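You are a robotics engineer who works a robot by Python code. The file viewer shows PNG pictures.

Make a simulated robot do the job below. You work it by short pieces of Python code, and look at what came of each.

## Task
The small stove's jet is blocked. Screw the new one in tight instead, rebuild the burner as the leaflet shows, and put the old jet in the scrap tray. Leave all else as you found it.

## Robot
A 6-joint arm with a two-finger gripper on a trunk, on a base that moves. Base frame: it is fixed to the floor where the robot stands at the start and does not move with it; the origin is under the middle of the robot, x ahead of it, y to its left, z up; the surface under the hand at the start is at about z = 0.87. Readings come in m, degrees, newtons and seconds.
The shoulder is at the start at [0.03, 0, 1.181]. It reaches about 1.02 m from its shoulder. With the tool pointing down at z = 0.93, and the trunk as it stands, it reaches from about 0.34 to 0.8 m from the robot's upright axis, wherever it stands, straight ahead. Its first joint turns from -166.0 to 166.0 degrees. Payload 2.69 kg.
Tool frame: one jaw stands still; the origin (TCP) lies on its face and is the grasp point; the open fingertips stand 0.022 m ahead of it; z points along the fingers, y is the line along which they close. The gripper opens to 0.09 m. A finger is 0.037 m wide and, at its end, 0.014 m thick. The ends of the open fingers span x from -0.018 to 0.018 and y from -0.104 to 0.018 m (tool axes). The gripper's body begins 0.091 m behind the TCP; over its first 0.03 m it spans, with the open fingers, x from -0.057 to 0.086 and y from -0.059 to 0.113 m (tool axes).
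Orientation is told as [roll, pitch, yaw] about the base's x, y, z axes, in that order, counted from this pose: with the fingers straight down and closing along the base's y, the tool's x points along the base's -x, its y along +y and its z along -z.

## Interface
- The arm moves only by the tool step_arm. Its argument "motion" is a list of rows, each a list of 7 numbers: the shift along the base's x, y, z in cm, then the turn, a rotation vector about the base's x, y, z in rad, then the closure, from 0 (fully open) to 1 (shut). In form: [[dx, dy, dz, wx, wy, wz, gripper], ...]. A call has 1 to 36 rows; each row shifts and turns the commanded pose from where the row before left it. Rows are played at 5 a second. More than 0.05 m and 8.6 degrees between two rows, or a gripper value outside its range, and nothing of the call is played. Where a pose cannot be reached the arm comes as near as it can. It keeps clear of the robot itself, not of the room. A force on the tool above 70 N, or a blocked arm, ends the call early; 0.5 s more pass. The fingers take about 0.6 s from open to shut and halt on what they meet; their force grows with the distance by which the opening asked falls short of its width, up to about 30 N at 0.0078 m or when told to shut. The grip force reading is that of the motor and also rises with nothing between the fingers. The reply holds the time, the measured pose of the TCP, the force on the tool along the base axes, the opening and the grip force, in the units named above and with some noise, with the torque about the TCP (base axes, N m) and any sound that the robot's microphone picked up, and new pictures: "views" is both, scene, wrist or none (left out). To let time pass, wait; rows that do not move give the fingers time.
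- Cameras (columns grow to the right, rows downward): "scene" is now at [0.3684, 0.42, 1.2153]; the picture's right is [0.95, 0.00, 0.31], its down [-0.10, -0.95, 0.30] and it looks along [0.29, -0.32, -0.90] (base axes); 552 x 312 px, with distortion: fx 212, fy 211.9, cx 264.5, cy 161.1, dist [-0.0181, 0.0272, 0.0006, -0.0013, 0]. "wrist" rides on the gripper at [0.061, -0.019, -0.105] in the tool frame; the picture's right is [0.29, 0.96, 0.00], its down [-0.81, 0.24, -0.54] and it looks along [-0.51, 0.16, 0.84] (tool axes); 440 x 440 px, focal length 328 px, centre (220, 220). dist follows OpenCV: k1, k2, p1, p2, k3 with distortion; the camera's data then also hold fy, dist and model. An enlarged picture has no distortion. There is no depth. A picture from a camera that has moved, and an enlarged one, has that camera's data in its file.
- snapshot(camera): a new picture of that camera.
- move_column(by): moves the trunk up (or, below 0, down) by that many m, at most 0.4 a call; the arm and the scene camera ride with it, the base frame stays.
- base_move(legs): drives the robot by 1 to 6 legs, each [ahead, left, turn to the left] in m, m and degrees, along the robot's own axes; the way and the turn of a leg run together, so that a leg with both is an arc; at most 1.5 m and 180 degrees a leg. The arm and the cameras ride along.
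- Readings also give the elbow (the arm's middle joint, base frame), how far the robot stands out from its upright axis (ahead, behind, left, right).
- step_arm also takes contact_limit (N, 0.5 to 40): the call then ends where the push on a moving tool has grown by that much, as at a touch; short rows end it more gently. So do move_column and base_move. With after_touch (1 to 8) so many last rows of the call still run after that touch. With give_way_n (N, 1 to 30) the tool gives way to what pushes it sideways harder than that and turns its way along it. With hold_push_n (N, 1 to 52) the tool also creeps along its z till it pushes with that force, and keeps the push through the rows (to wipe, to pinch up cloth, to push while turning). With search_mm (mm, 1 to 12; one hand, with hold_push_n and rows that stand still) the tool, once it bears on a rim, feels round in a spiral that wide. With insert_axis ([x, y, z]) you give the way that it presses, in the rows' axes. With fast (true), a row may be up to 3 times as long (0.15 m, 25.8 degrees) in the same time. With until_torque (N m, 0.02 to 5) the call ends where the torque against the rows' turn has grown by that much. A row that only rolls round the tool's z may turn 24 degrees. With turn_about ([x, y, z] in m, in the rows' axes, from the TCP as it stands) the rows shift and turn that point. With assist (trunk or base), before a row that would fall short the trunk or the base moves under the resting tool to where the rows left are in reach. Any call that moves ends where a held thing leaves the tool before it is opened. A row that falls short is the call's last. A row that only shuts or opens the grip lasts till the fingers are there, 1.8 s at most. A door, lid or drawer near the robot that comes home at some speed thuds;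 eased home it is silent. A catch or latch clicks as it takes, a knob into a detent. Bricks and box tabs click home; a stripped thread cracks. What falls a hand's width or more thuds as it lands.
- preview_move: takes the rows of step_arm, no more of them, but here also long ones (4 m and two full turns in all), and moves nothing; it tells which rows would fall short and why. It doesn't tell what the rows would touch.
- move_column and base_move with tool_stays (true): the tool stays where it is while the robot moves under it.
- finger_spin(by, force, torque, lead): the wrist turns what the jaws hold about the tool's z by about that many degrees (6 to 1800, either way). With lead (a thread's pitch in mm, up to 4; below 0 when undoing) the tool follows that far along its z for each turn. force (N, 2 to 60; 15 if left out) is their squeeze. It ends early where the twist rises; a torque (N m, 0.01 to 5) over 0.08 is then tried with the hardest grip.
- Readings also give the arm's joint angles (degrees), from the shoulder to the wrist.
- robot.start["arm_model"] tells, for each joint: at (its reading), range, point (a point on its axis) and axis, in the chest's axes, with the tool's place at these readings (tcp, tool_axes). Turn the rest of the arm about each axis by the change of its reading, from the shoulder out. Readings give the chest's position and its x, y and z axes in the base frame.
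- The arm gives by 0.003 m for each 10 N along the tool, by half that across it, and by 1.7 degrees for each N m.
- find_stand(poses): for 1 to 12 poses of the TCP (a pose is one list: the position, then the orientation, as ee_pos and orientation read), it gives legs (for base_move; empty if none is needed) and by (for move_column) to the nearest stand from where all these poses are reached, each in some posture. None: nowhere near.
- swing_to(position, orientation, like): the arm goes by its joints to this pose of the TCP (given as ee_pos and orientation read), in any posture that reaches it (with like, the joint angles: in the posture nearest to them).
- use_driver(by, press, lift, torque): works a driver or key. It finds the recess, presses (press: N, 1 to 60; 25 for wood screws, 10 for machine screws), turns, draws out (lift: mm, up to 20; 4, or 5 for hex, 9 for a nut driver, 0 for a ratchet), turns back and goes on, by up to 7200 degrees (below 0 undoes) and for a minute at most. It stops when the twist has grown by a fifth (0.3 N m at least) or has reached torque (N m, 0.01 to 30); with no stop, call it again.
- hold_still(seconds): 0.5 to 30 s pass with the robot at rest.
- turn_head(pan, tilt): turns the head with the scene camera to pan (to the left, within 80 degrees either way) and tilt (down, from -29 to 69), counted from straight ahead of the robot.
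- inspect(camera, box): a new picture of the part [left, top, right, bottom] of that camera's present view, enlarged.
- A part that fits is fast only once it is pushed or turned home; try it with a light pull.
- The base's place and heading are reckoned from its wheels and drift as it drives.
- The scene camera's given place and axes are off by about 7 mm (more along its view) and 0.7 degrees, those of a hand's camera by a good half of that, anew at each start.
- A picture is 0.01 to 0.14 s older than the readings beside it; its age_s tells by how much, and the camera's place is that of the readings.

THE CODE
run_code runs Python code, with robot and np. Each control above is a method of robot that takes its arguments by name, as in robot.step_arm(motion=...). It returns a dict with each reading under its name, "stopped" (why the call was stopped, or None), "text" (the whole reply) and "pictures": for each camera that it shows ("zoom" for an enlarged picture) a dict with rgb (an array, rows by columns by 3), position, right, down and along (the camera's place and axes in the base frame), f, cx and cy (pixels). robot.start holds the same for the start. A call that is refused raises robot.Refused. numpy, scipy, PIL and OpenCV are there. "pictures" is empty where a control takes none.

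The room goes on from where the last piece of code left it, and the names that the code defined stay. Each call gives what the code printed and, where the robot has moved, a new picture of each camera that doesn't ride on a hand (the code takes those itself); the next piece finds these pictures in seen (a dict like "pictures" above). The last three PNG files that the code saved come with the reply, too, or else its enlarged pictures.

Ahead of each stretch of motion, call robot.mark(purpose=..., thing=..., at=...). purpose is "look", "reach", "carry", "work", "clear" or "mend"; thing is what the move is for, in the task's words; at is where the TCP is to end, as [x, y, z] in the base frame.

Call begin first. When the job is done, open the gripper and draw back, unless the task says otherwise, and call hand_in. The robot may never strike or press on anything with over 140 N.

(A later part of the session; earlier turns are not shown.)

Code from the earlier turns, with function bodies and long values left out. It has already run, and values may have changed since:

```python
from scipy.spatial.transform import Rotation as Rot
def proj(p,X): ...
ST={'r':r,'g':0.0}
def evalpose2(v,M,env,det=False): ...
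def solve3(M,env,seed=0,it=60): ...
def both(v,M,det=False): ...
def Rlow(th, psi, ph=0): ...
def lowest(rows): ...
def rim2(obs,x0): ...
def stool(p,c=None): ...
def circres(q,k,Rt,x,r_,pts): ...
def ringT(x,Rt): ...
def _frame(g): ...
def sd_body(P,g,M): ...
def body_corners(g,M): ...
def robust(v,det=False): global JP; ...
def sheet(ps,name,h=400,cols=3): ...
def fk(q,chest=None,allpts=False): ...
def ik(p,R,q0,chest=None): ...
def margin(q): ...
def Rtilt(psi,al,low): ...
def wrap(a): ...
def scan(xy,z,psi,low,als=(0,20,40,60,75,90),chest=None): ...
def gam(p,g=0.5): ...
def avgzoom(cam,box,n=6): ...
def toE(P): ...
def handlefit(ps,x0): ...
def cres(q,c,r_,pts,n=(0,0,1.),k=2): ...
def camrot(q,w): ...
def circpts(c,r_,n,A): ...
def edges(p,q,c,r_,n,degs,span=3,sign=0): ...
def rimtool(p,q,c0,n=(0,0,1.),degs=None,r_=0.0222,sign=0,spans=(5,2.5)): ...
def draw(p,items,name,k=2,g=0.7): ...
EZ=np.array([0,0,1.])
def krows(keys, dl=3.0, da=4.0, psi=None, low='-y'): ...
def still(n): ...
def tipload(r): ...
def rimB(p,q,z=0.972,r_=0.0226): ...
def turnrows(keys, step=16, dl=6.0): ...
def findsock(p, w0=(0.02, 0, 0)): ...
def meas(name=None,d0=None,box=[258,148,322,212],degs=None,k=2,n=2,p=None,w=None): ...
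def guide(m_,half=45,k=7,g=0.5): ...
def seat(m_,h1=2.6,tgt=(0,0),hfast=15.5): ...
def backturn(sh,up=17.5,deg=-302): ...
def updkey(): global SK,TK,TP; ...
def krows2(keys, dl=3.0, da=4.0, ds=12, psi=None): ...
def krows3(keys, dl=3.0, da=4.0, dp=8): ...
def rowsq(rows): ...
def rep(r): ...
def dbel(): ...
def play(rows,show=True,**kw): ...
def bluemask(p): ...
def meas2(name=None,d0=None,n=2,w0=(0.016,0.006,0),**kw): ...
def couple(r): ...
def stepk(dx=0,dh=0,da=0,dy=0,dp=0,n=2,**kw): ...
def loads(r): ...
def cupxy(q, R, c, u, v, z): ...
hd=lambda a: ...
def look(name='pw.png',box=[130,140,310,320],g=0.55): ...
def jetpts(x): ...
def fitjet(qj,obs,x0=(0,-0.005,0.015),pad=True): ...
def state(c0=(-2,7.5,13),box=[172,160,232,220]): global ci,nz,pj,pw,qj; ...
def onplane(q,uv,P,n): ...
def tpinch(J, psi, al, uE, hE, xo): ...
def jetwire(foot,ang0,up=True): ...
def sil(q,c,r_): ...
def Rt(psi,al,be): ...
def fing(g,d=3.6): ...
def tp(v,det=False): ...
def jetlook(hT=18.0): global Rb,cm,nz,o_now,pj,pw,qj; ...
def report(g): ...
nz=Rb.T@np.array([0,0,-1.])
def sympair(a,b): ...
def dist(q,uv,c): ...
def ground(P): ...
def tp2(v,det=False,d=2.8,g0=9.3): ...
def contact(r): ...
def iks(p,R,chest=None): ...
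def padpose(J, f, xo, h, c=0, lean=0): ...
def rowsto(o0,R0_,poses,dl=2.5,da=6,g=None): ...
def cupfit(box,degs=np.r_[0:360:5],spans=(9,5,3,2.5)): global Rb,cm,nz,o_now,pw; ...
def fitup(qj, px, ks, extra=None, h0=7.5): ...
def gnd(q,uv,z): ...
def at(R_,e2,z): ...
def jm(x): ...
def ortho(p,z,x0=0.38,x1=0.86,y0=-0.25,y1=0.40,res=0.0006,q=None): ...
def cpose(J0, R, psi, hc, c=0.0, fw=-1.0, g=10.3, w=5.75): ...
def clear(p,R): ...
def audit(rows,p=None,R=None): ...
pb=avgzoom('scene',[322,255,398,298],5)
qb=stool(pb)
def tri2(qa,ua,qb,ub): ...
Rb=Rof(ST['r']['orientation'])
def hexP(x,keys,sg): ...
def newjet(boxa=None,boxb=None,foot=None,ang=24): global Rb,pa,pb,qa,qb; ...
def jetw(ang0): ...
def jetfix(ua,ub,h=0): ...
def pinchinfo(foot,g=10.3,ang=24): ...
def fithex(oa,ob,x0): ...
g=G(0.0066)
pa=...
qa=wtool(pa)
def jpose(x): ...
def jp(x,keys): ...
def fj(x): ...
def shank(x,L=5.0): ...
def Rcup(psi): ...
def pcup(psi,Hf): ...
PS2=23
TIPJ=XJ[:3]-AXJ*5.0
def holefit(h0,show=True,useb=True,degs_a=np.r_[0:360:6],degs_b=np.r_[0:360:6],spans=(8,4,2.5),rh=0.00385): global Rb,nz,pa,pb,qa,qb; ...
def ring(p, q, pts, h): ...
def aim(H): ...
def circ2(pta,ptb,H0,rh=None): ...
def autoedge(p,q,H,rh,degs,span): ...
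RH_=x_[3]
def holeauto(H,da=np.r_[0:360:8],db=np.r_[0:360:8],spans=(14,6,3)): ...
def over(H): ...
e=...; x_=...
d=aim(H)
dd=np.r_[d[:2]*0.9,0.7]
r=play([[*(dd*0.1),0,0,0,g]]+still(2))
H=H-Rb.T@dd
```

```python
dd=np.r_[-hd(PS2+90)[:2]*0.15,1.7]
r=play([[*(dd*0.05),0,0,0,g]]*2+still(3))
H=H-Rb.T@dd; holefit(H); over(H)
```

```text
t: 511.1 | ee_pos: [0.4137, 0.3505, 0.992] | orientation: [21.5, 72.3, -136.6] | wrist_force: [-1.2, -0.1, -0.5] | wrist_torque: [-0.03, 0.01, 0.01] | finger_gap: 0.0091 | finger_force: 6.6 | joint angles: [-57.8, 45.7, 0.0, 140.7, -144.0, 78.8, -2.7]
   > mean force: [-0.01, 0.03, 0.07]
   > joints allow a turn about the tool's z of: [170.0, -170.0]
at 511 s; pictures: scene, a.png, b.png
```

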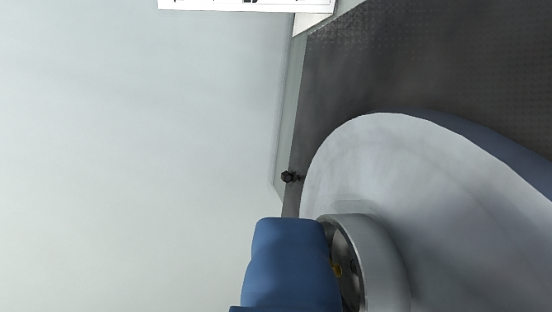

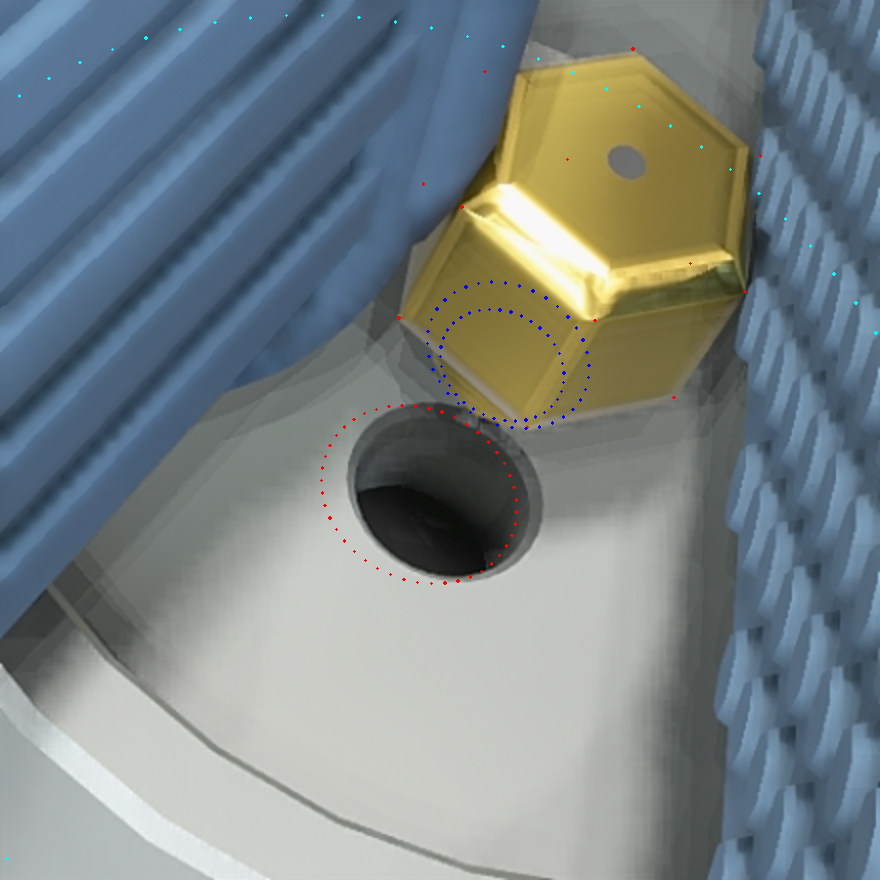

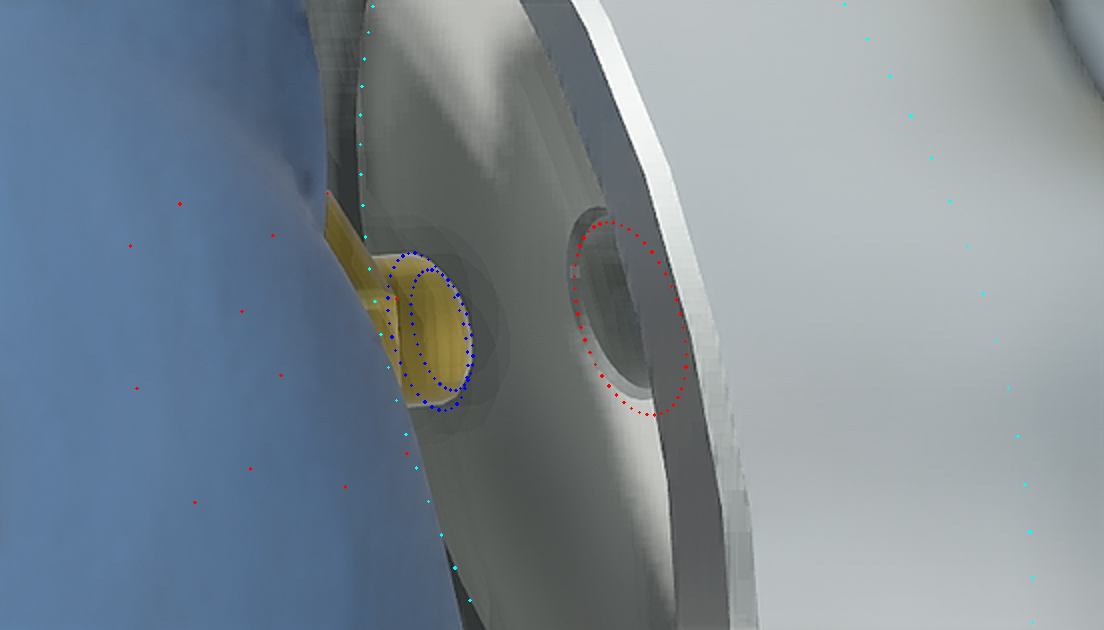

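```python
x_,e=circ2([(347,480),(372,423),(430,402),(508,443),(542,508),(517,562),(458,582),(388,551)],[(567,265),(574,228),(600,207),(583,332),(610,380),(645,400)],H,RH_); H=x_[:3]; print(e,H); d=aim(H); over(H)
```

```text
0.3030407517806825 [-33.3357  -6.5827   8.3234]
hole from tip: fwd 0.06 left -0.64 down 8.68 | jet tilt (fwd,left) deg [-0.2 -0.2]
at 511 s; pictures: a.png, b.png
```

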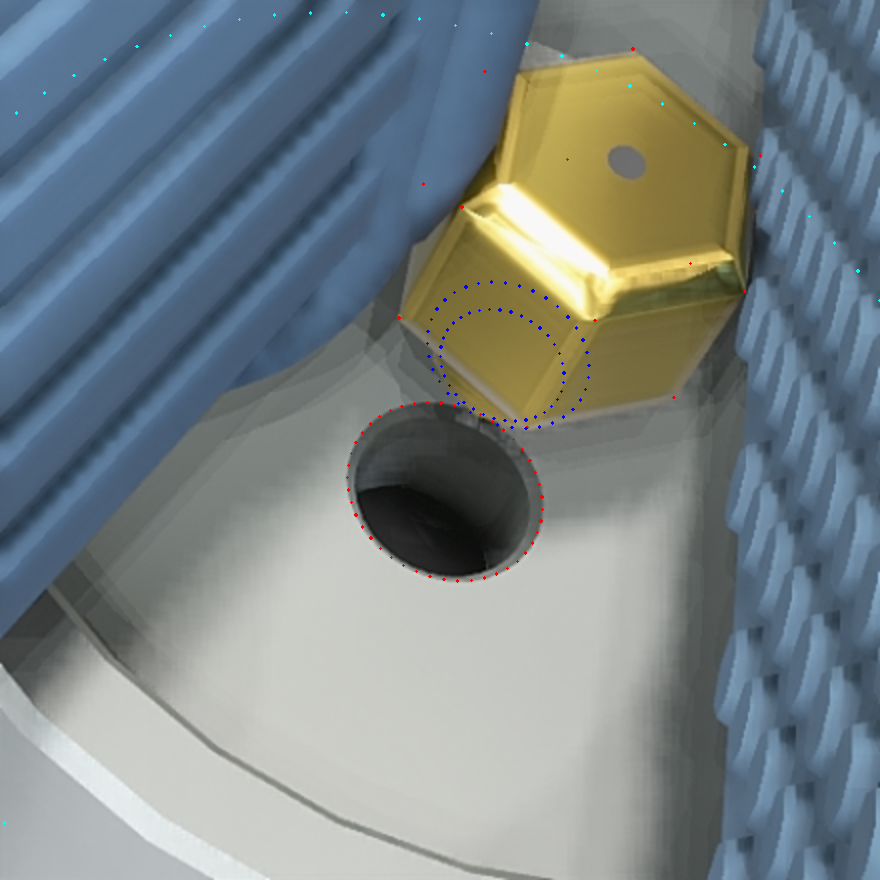

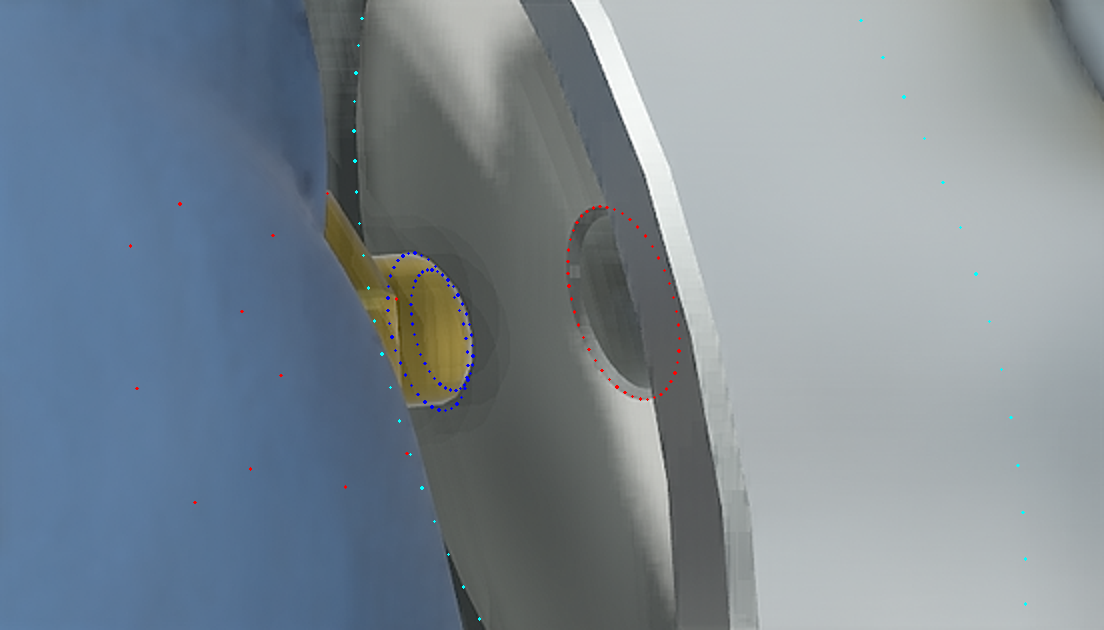

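```python
dd=np.r_[-hd(PS2+90)[:2]*0.4,0.0]
r=play([[*(dd*0.1),0,0,0,g]]+still(3))
H=H-Rb.T@dd; holefit(H); over(H)
```

```text
t: 512.0 | ee_pos: [0.413, 0.3505, 0.991] | orientation: [21.5, 72.3, -136.6] | wrist_force: [0.4, -0.7, -0.3] | wrist_torque: [-0.03, 0.01, 0.01] | finger_gap: 0.0091 | finger_force: 6.7 | joint angles: [-57.8, 45.6, 0.0, 140.8, -144.0, 78.8, -2.7]
   > mean force: [-0.17, -0.12, 0.06]
   > joints allow a turn about the tool's z of: [170.0, -170.0]
at 512 s; pictures: scene, a.png, b.png
```

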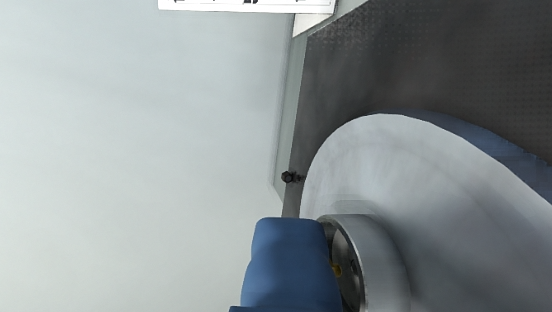

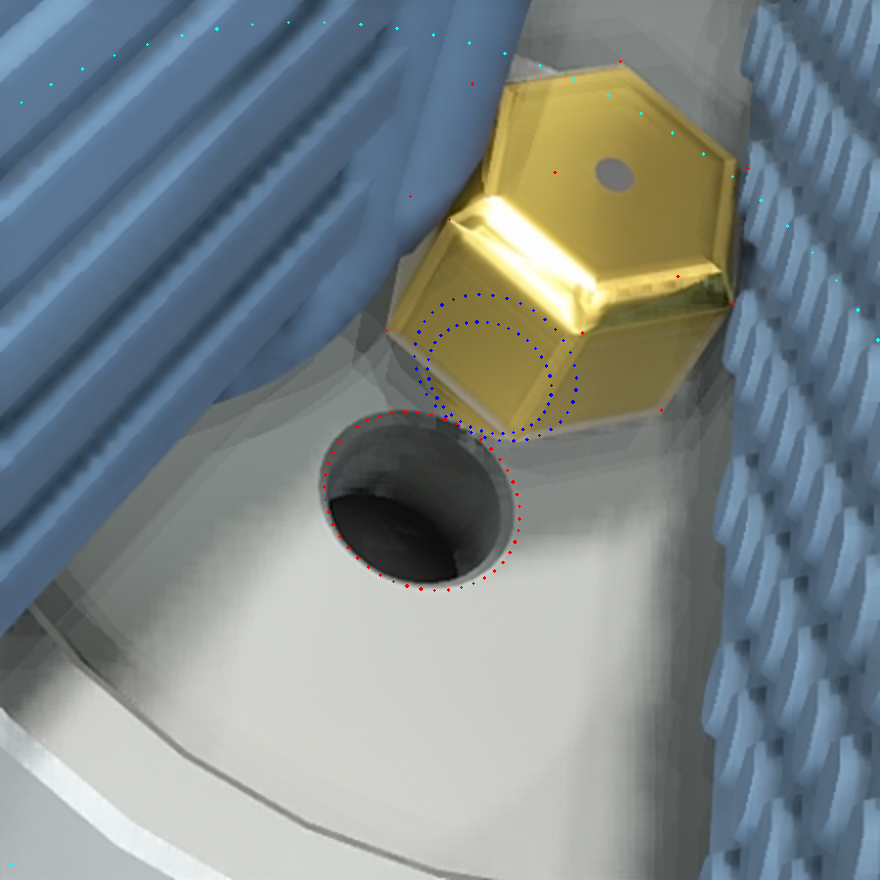

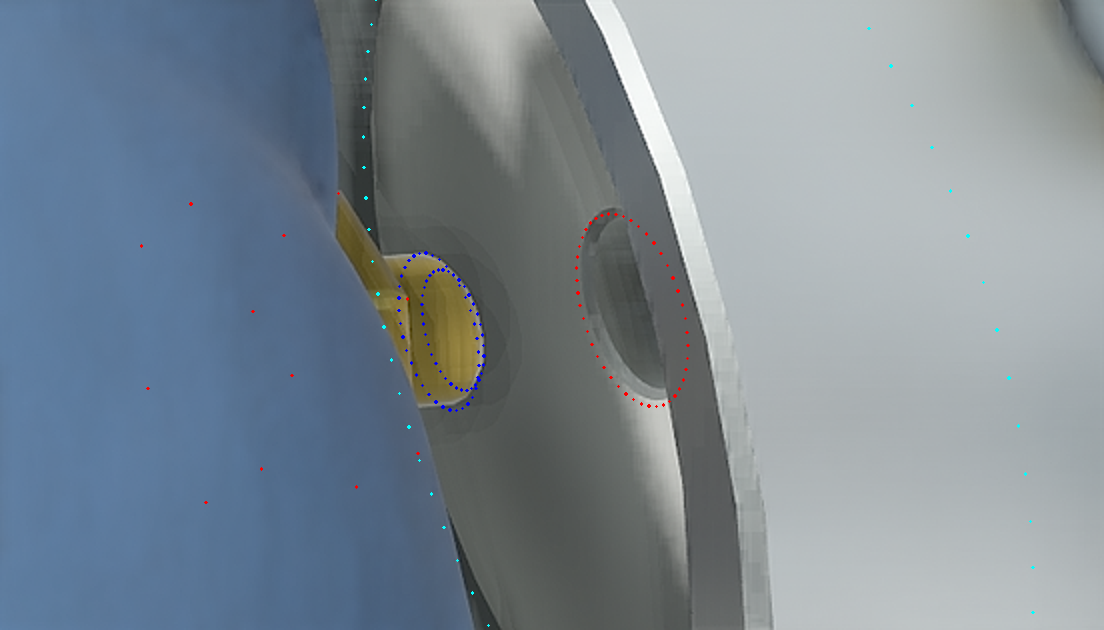

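```python
x_,e=circ2([(319,485),(344,429),(400,408),(482,448),(514,515),(489,568),(430,588),(360,557)],[(581,265),(588,228),(614,207),(597,332),(624,380),(659,400)],H,RH_); H=x_[:3]; print(e,H); d=aim(H)
H2=holeauto(H,da=np.r_[0:360:8],db=[],spans=(2.5,)); aim(H2)
over(H)
```

```text
0.17170061866626177 [-33.6999  -7.1539   8.8932]
hole from tip: fwd 0.50 left -0.13 down 9.26 | jet tilt (fwd,left) deg [-0.2 -0.2]
hole from tip: fwd 0.76 left -0.23 down 9.64 | jet tilt (fwd,left) deg [-0.2 -0.2]
at 512 s; pictures: a.png, b.png
```

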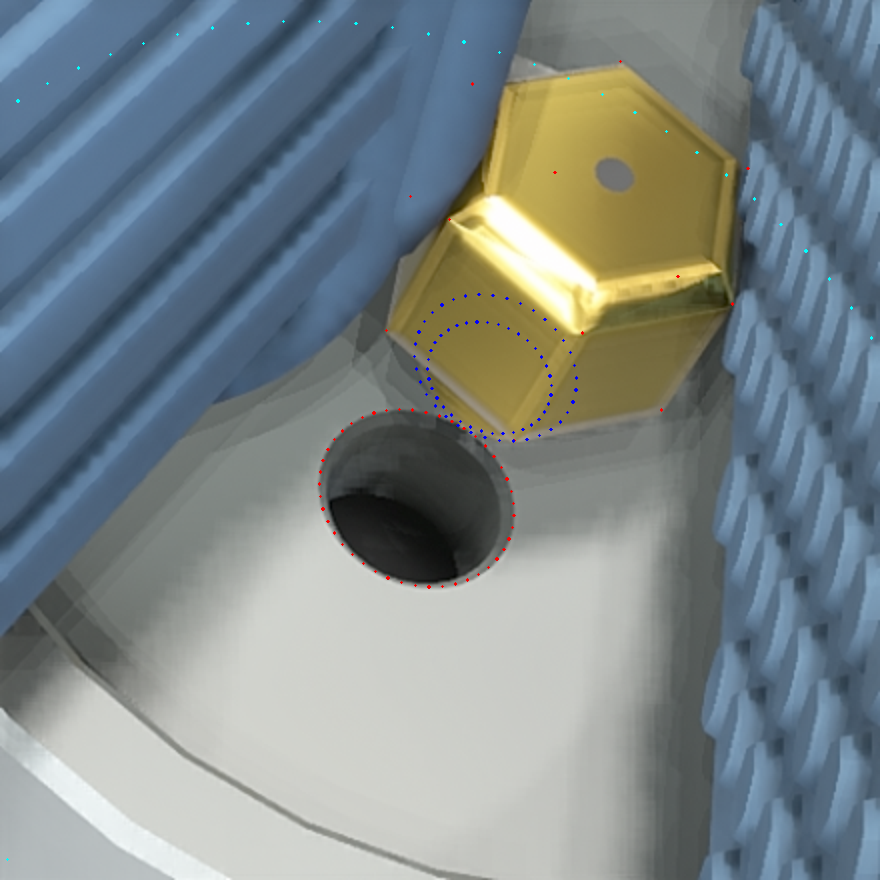

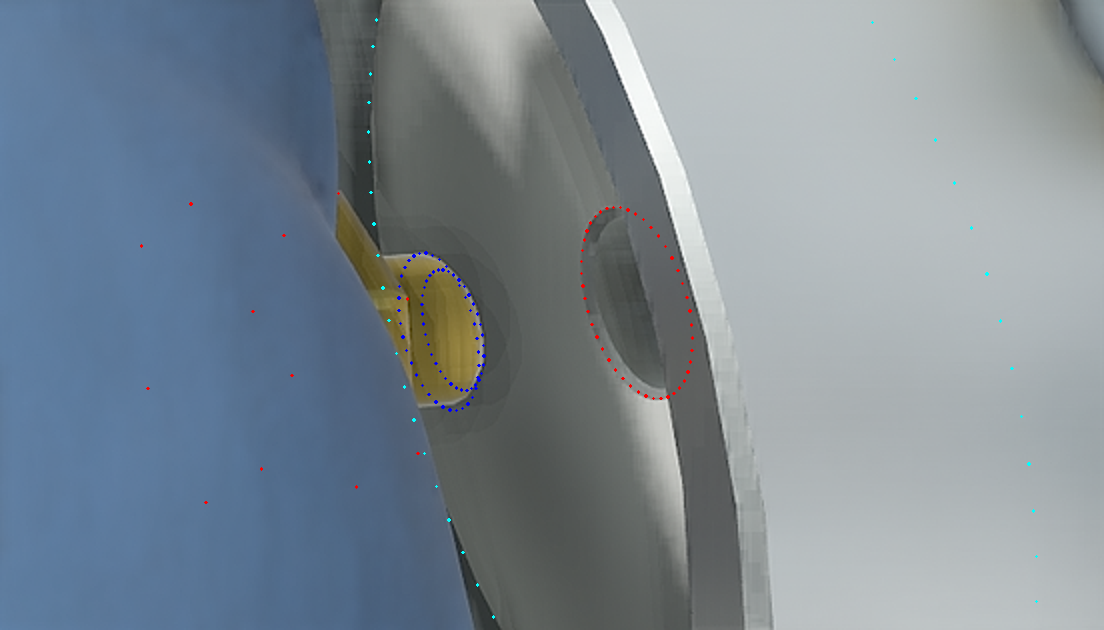

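```python
dd=np.r_[hd(PS2)[:2]*0.45+hd(PS2+90)[:2]*0.1,-0.35]
r=play([[*(dd*0.1),0,0,0,g]]+still(3))
H=H-Rb.T@dd; holefit(H); over(H)
```

```text
t: 512.9 | ee_pos: [0.413, 0.3505, 0.991] | orientation: [21.5, 72.3, -136.6] | wrist_force: [-0.8, -0.4, -0.3] | wrist_torque: [0.02, -0.01, 0.02] | finger_gap: 0.0091 | finger_force: 6.4 | joint angles: [-57.8, 45.6, 0.0, 140.8, -144.0, 78.8, -2.7]
   > mean force: [0.25, 0.03, -0.09]
   > joints allow a turn about the tool's z of: [170.0, -170.0]
at 513 s; pictures: scene, a.png, b.png
```

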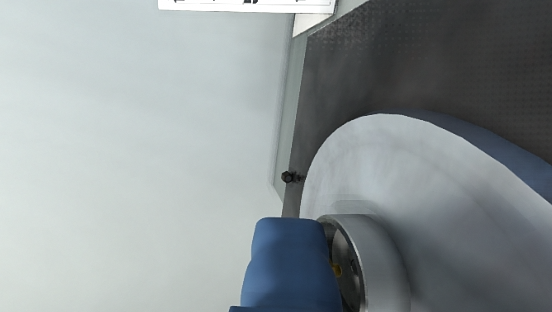

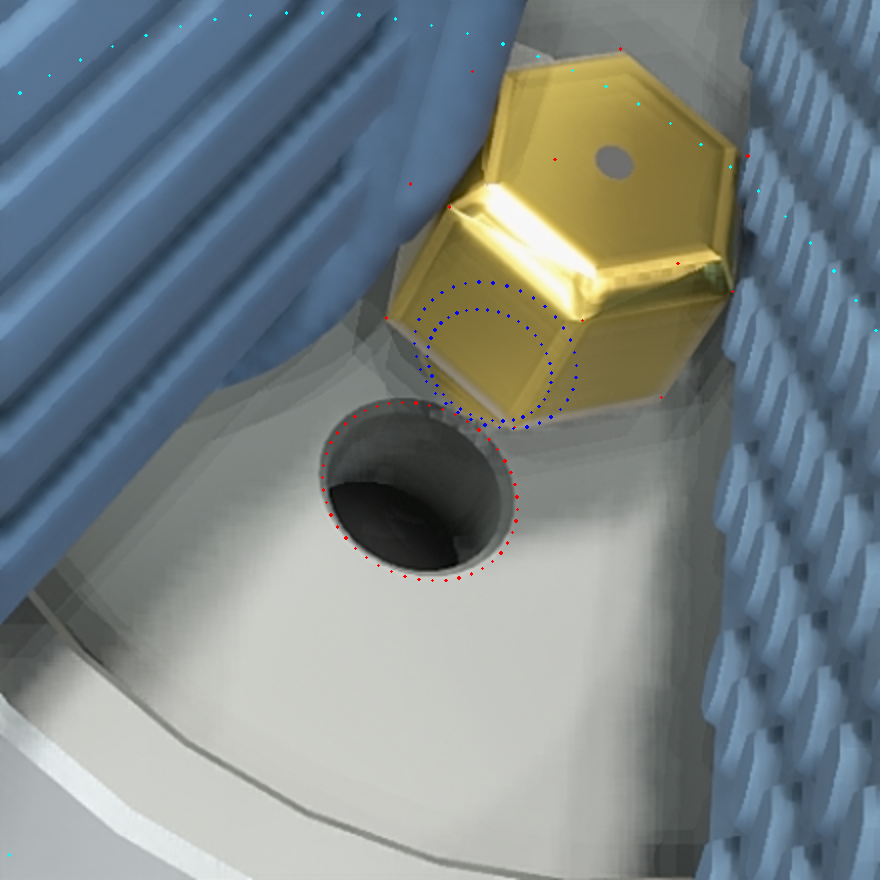

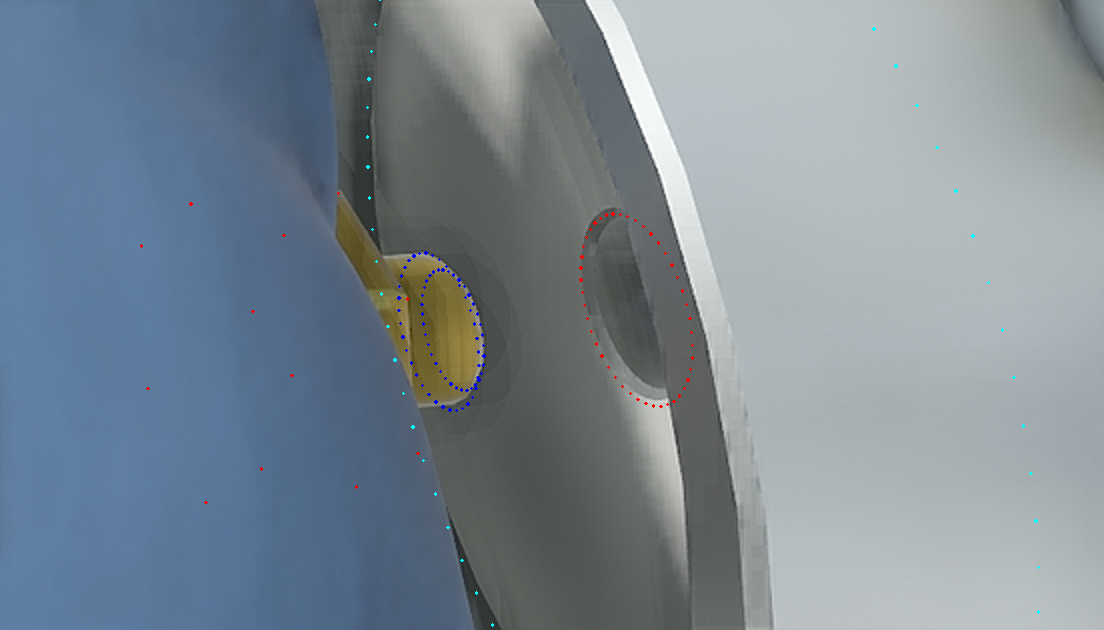

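```python
Hprev=H+Rb.T@dd
dd=np.r_[hd(PS2)[:2]*0.5,-0.25]
r=play([[*(dd*0.1),0,0,0,g]]+still(3))
H=Hprev-Rb.T@np.r_[hd(PS2)[:2]*0.45,-0.3]; holefit(H); over(H)
```

```text
t: 513.8 | ee_pos: [0.4155, 0.3516, 0.9923] | orientation: [21.5, 72.3, -136.6] | wrist_force: [0.0, -0.2, 0.4] | wrist_torque: [0.01, -0.02, 0.01] | finger_gap: 0.0091 | finger_force: 6.4 | joint angles: [-57.6, 45.5, 0.0, 140.6, -144.2, 78.6, -2.9]
   > mean force: [0.02, -0.01, -0.01]
   > joints allow a turn about the tool's z of: [170.0, -170.0]
at 514 s; pictures: scene, a.png, b.png
```

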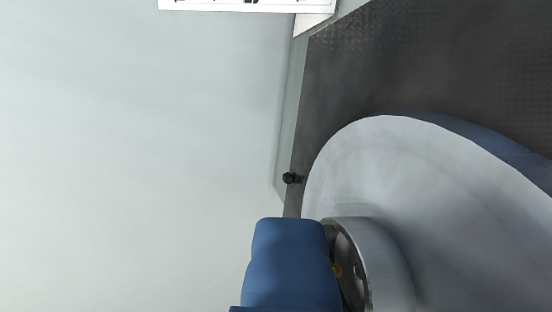

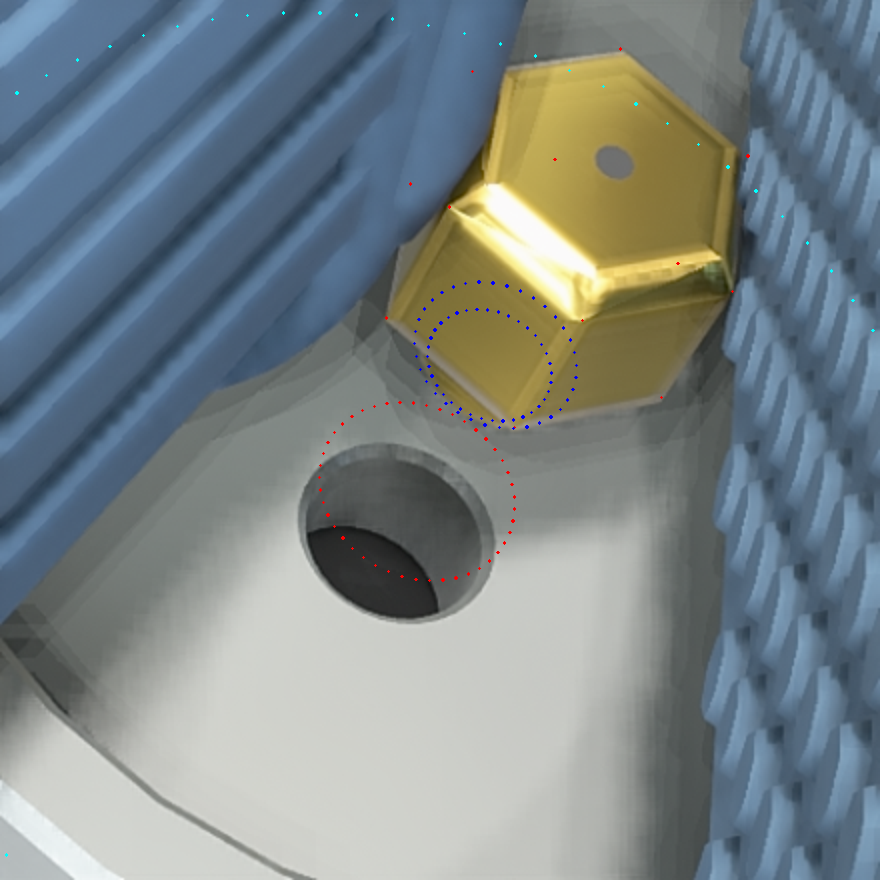

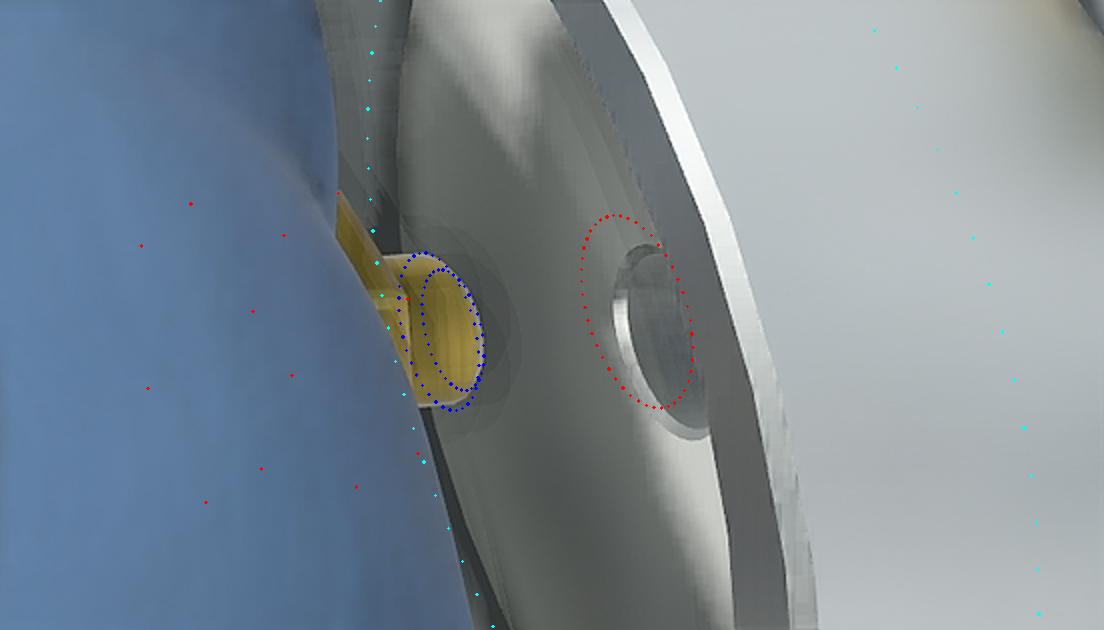

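```python
x_,e=circ2([(298,520),(323,464),(382,443),(461,483),(495,548),(469,603),(410,624),(339,592)],[(612,305),(620,265),(648,244),(628,372),(655,418),(692,440)],H,RH_); H=x_[:3]; print(e,H); d=aim(H); over(H)
from scipy.ndimage import map_coordinates, gaussian_filter
def ringscore(p,q,H,degs,gm):
    uv=proj(q,circpts(H/1000,RH_/1000,nz,np.radians(degs))); uo=proj(q,circpts(H/1000,RH_/1000+2e-4,nz,np.radians(degs))); n_=uo-uv; n_/=np.linalg.norm(n_,axis=1)[:,None]
    f=lambda w:map_coordinates(gm,[w[:,1]-0.5,w[:,0]-0.5],order=1,mode='nearest')
    return f(uv+n_*1.0)-f(uv-n_*1.0)
ga=gaussian_filter(np.asarray(pa['rgb']).mean(2),0.6); gb=gaussian_filter(np.asarray(pb['rgb']).mean(2),0.6)
dg=np.r_[0:360:15]; print(ringscore(pa,qa,H,dg,ga).round(0)); print(ringscore(pb,qb,H,dg,gb).round(0))
```

```text
0.3148023242795566 [-34.6451  -7.4815   7.2001]
hole from tip: fwd -1.39 left 0.15 down 9.71 | jet tilt (fwd,left) deg [-0.2 -0.2]
[19. 25. 44. 56. 52. 42. 42. 53. 82. 94. 89. 76. 55. 55. 55. 66. 66. 51. 34. 34. 30. 23. 37. 23.]
[ -25. -122.  -56.  -14.  -21.   -7.   21.   49.   61.   46.    0.    0.   -1.   -0.   -0.    0.    0.    0.    0.   21.   34.   28.    7.   13.]
at 514 s; pictures: a.png, b.png
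```

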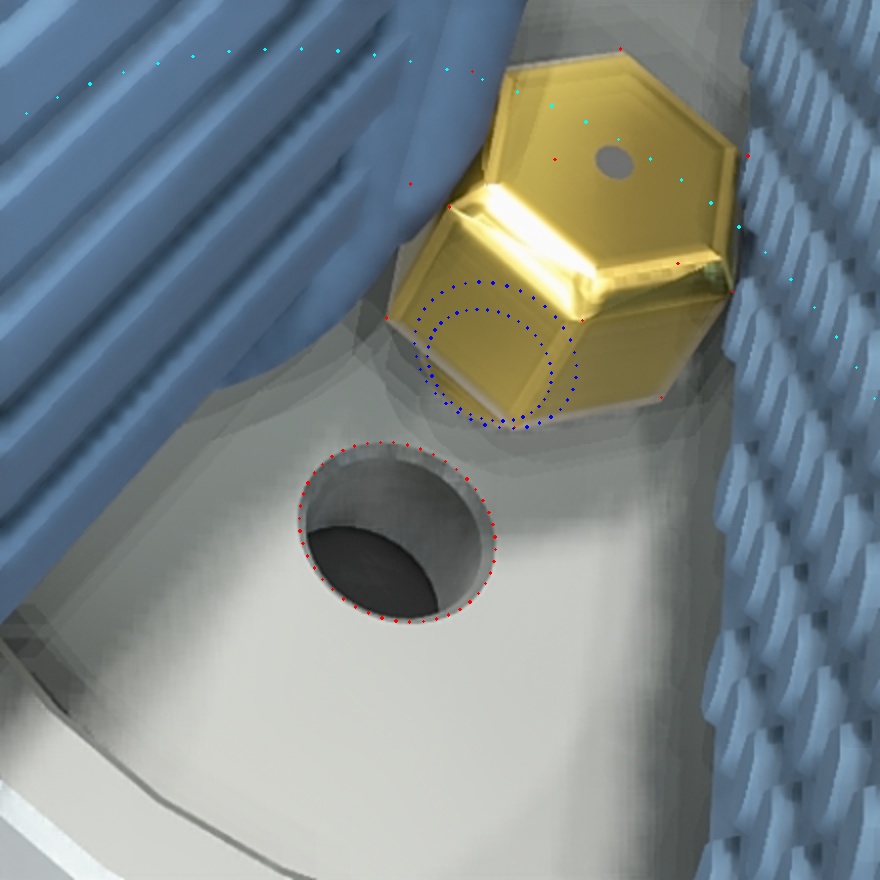

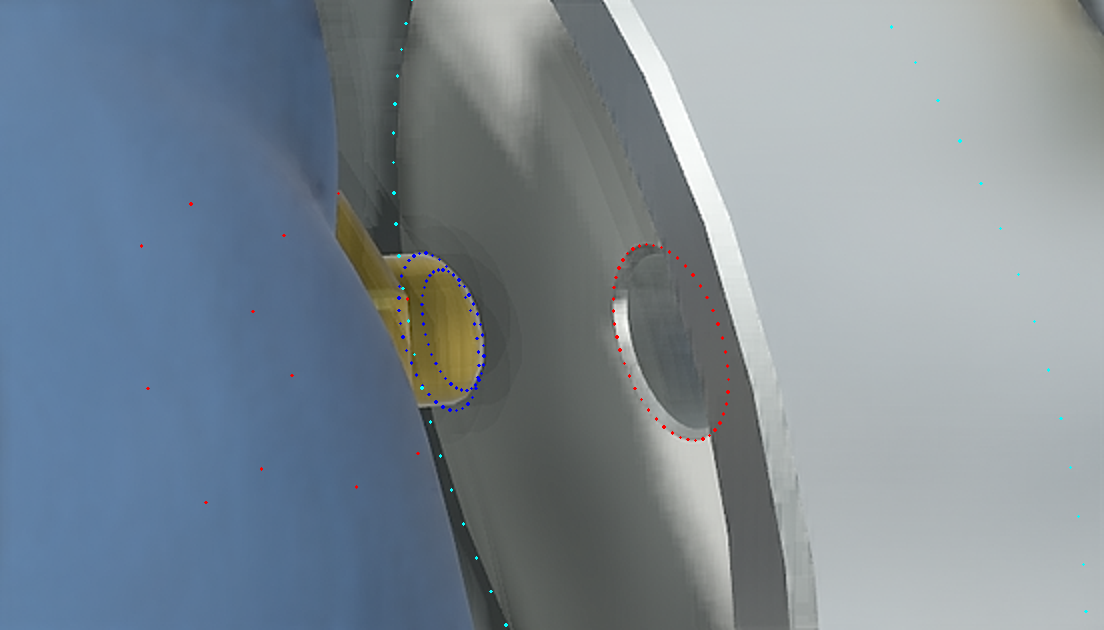

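```python
from scipy.optimize import minimize
dgA=np.r_[0:360:6]; dgB=np.r_[95:137:4,285:318:4]
def track(H0,rng=2.2):
    ga=gaussian_filter(np.asarray(pa['rgb']).mean(2),0.8); gb=gaussian_filter(np.asarray(pb['rgb']).mean(2),0.8)
    ga2=gaussian_filter(ga,2); gb2=gaussian_filter(gb,2)
    sc=lambda h,a,b:-(np.clip(ringscore(pa,qa,h,dgA,a),-10,35).sum()+1.5*np.clip(ringscore(pb,qb,h,dgB,b),-10,35).sum())
    gs=np.arange(-rng,rng+.01,0.44); best=min(((sc(H0+Rb.T@[x,y,z],ga2,gb2),x,y,z) for x in gs for y in gs for z in gs[1:-1:1]))
    h=H0+Rb.T@best[1:]
    for a,b in ((ga2,gb2),(ga,gb)): h=minimize(sc,h,args=(a,b),method='Nelder-Mead',options=dict(xatol=0.005,fatol=0.1,initial_simplex=h+np.r_[np.zeros((1,3)),np.eye(3)*0.15])).x
    return h
Ht=track(H+[0.8,-0.5,0.6]); aim(Ht)
dd=np.r_[d[:2]*0.75,-0.5]
r=play([[*(dd*0.1),0,0,0,g]]+still(3))
holefit(H-Rb.T@dd); H=track(H-Rb.T@dd); d=aim(H); over(H)
```

```text
hole from tip: fwd -1.39 left 0.17 down 9.73 | jet tilt (fwd,left) deg [-0.2 -0.2]
t: 514.7 | ee_pos: [0.4132, 0.3504, 0.9913] | orientation: [21.5, 72.3, -136.6] | wrist_force: [0.0, -0.7, -0.5] | wrist_torque: [0.03, -0.02, 0.01] | finger_gap: 0.0091 | finger_force: 5.9 | joint angles: [-57.7, 45.6, 0.0, 140.6, -144.1, 78.7, -2.8]
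   > mean force: [-0.1, -0.13, -0.31]
   > joints allow a turn about the tool's z of: [170.0, -170.0]
hole from tip: fwd -0.91 left -0.50 down 8.80 | jet tilt (fwd,left) deg [-0.2 -0.2]
at 515 s; pictures: scene, a.png, b.png
```

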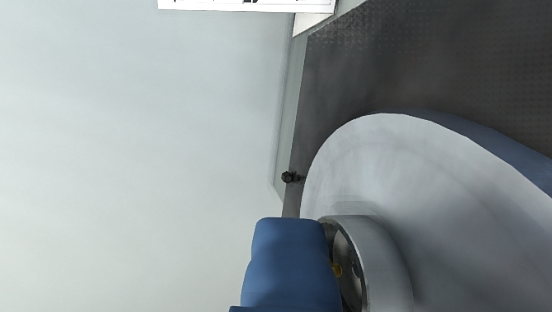

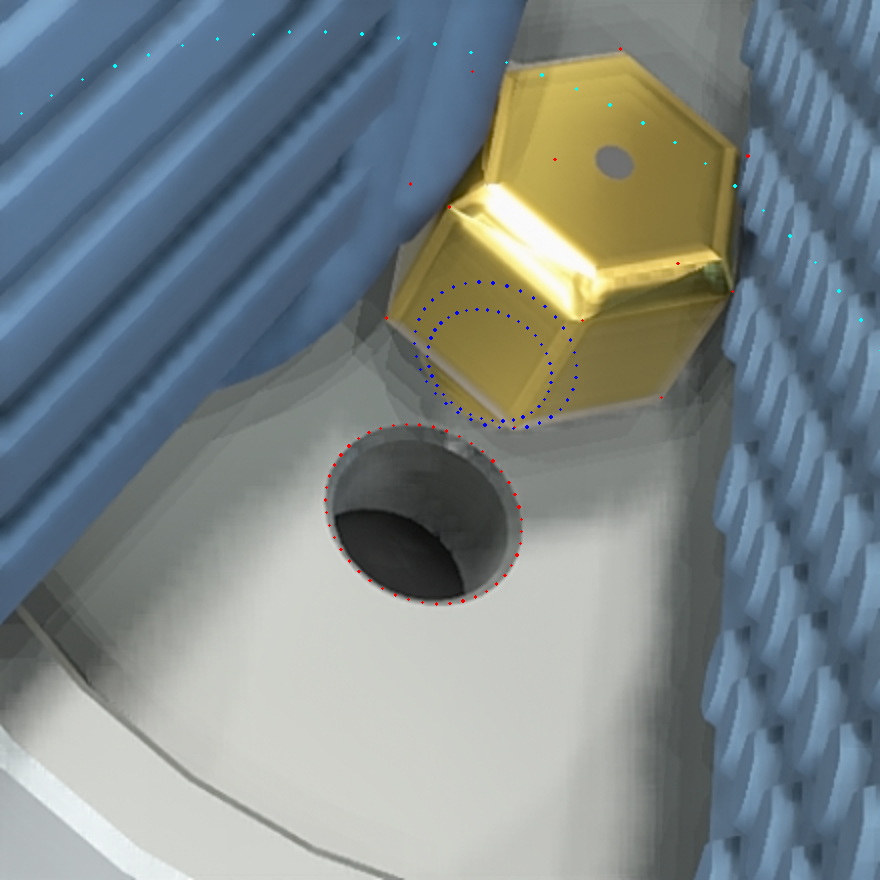

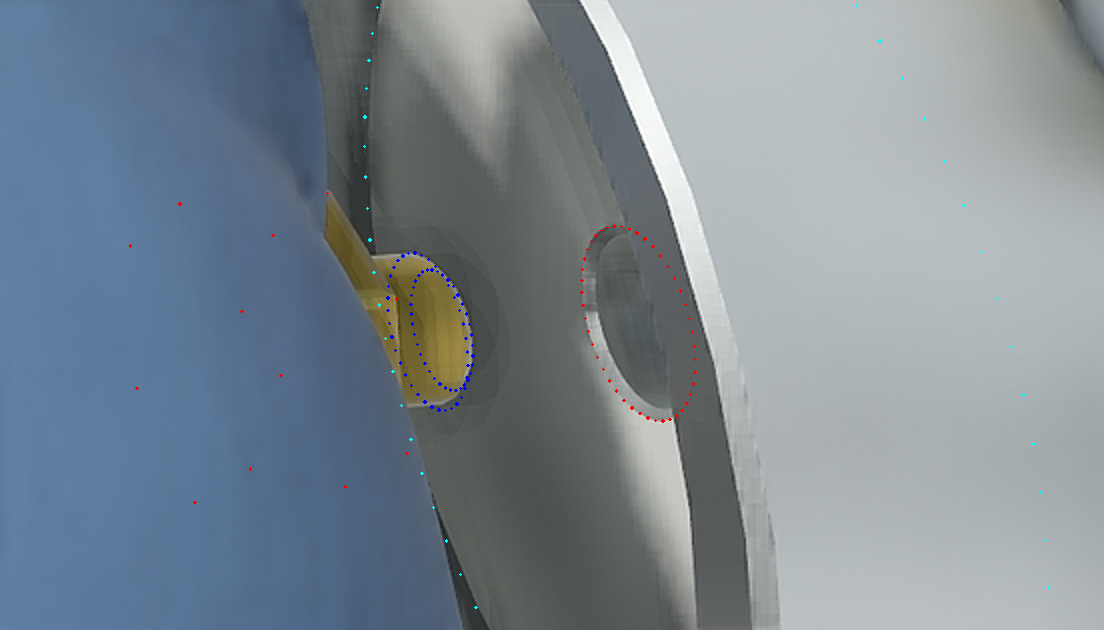

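```python
def nudge(f,l,u):
    global H,d,r
    dd=hd(PS2)*f+hd(PS2+90)*l+EZ*u
    r=play([[*(dd*0.1),0,0,0,g]]+still(2),show=False); print(r['joint angles'],[x for x in r['text'].split('\n') if x.startswith('mean')])
    holefit(H-Rb.T@dd); H=track(H-Rb.T@dd); d=aim(H); over(H)
nudge(-0.65,-0.25,0.1)
```

```text
[-57.7, 45.7, 0.0, 140.8, -144.1, 79.0, -2.6] ['mean force: [-0.37, -0.08, -0.56]']
hole from tip: fwd 0.45 left 0.42 down 8.34 | jet tilt (fwd,left) deg [-0.2 -0.2]
at 515 s; pictures: scene, a.png, b.png
```

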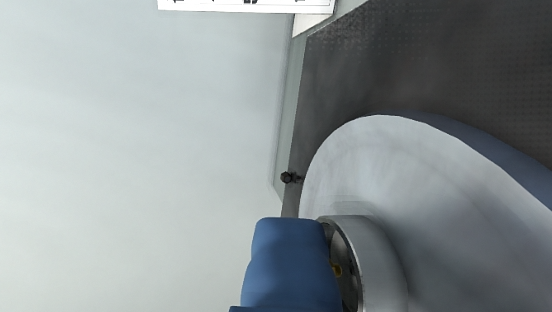

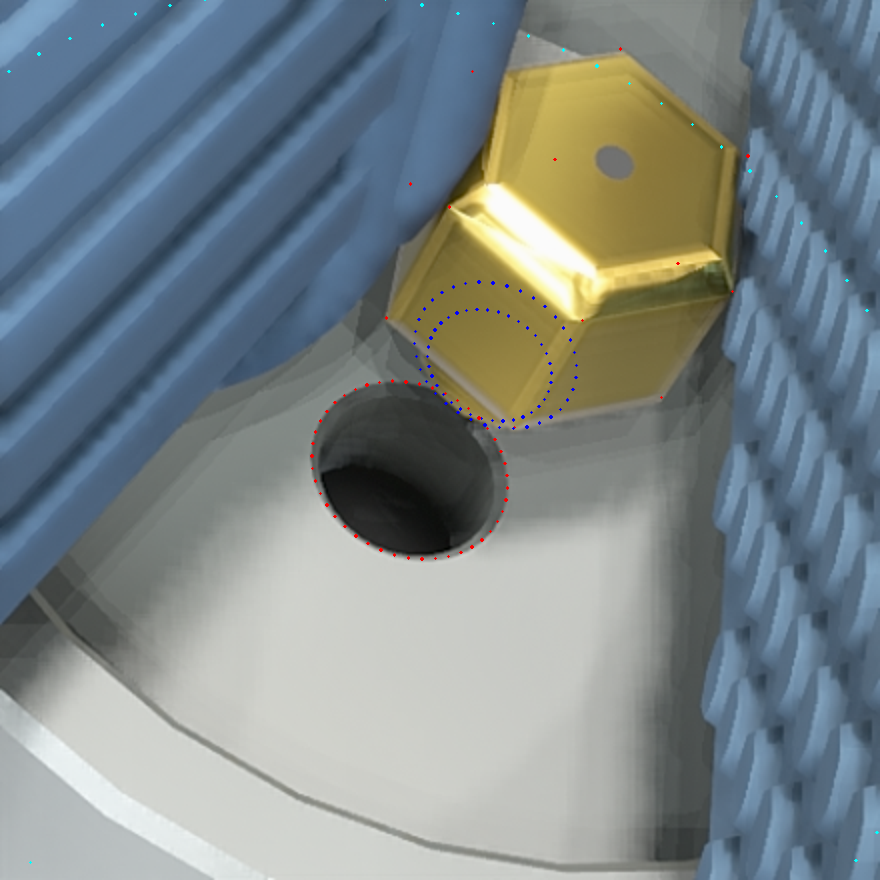

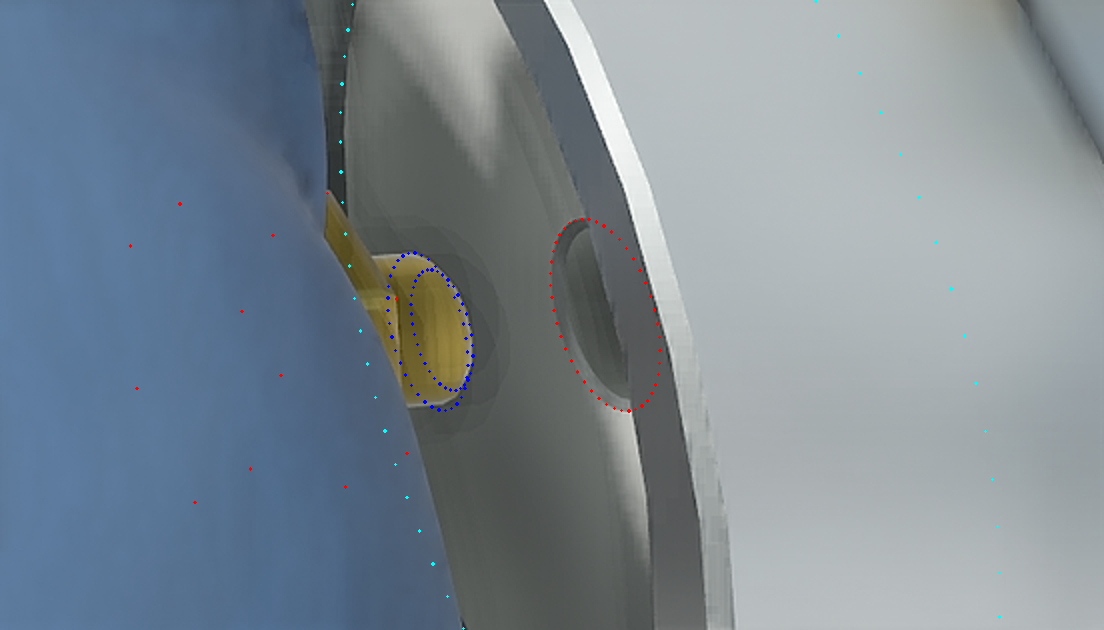

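```python
q0=np.array(ST['r']['joint angles']); p_,R_=fk(q0); T0=p_+R_@TIPJ/1000; Bm=np.array([hd(PS2),hd(PS2+90),EZ])
def jd(dq):
    p1,R1=fk(q0+dq); return Bm@(p1+R1@TIPJ/1000-T0)*1000,p1-p_,Rot.from_matrix(R1@R_.T).as_rotvec()
Jm=np.array([jd(np.eye(7)[i]*0.1)[0]*10 for i in (0,1,3,4,5,6)]); print(Jm.round(2))
sol=np.linalg.solve(Jm[4:,:2].T,[0.4,0.62]); print(sol,Jm[4:].T@sol)
def wristtrim(d6,d7,d5=0):
    global H,d,r
    dt,dp_,rv=jd(np.r_[0,0,0,0,d5,d6,d7])
    r=play([[*(dp_*100),*rv,g]]+still(2),show=False); print(r['joint angles'],[x for x in r['text'].split('\n') if x.startswith('mean')])
    Hn=H-Rb.T@(Bm.T@dt); holefit(Hn); H=track(Hn); d=aim(H); over(H)
```

```text
[[ 3.03 -8.48  0.  ]
 [-3.06 -2.13 -8.7 ]
 [-6.73 -4.66 -3.16]
 [ 0.01 -4.09  0.26]
 [ 1.61  0.23  3.96]
 [ 0.03  0.44  0.06]]
[0.2227 1.2783] [0.4    0.62   0.9544]
at 515 s; pictures: none, as the robot has not moved
```

```python
wristtrim(0.2,1.3)
```

```text
[-57.6, 45.7, 0.0, 141.0, -144.6, 79.5, -1.1] ['mean force: [0.15, 0.17, -0.11]']
hole from tip: fwd 0.66 left -0.55 down 9.52 | jet tilt (fwd,left) deg [-0.6 -1.5]
at 516 s; pictures: scene, a.png, b.png
```

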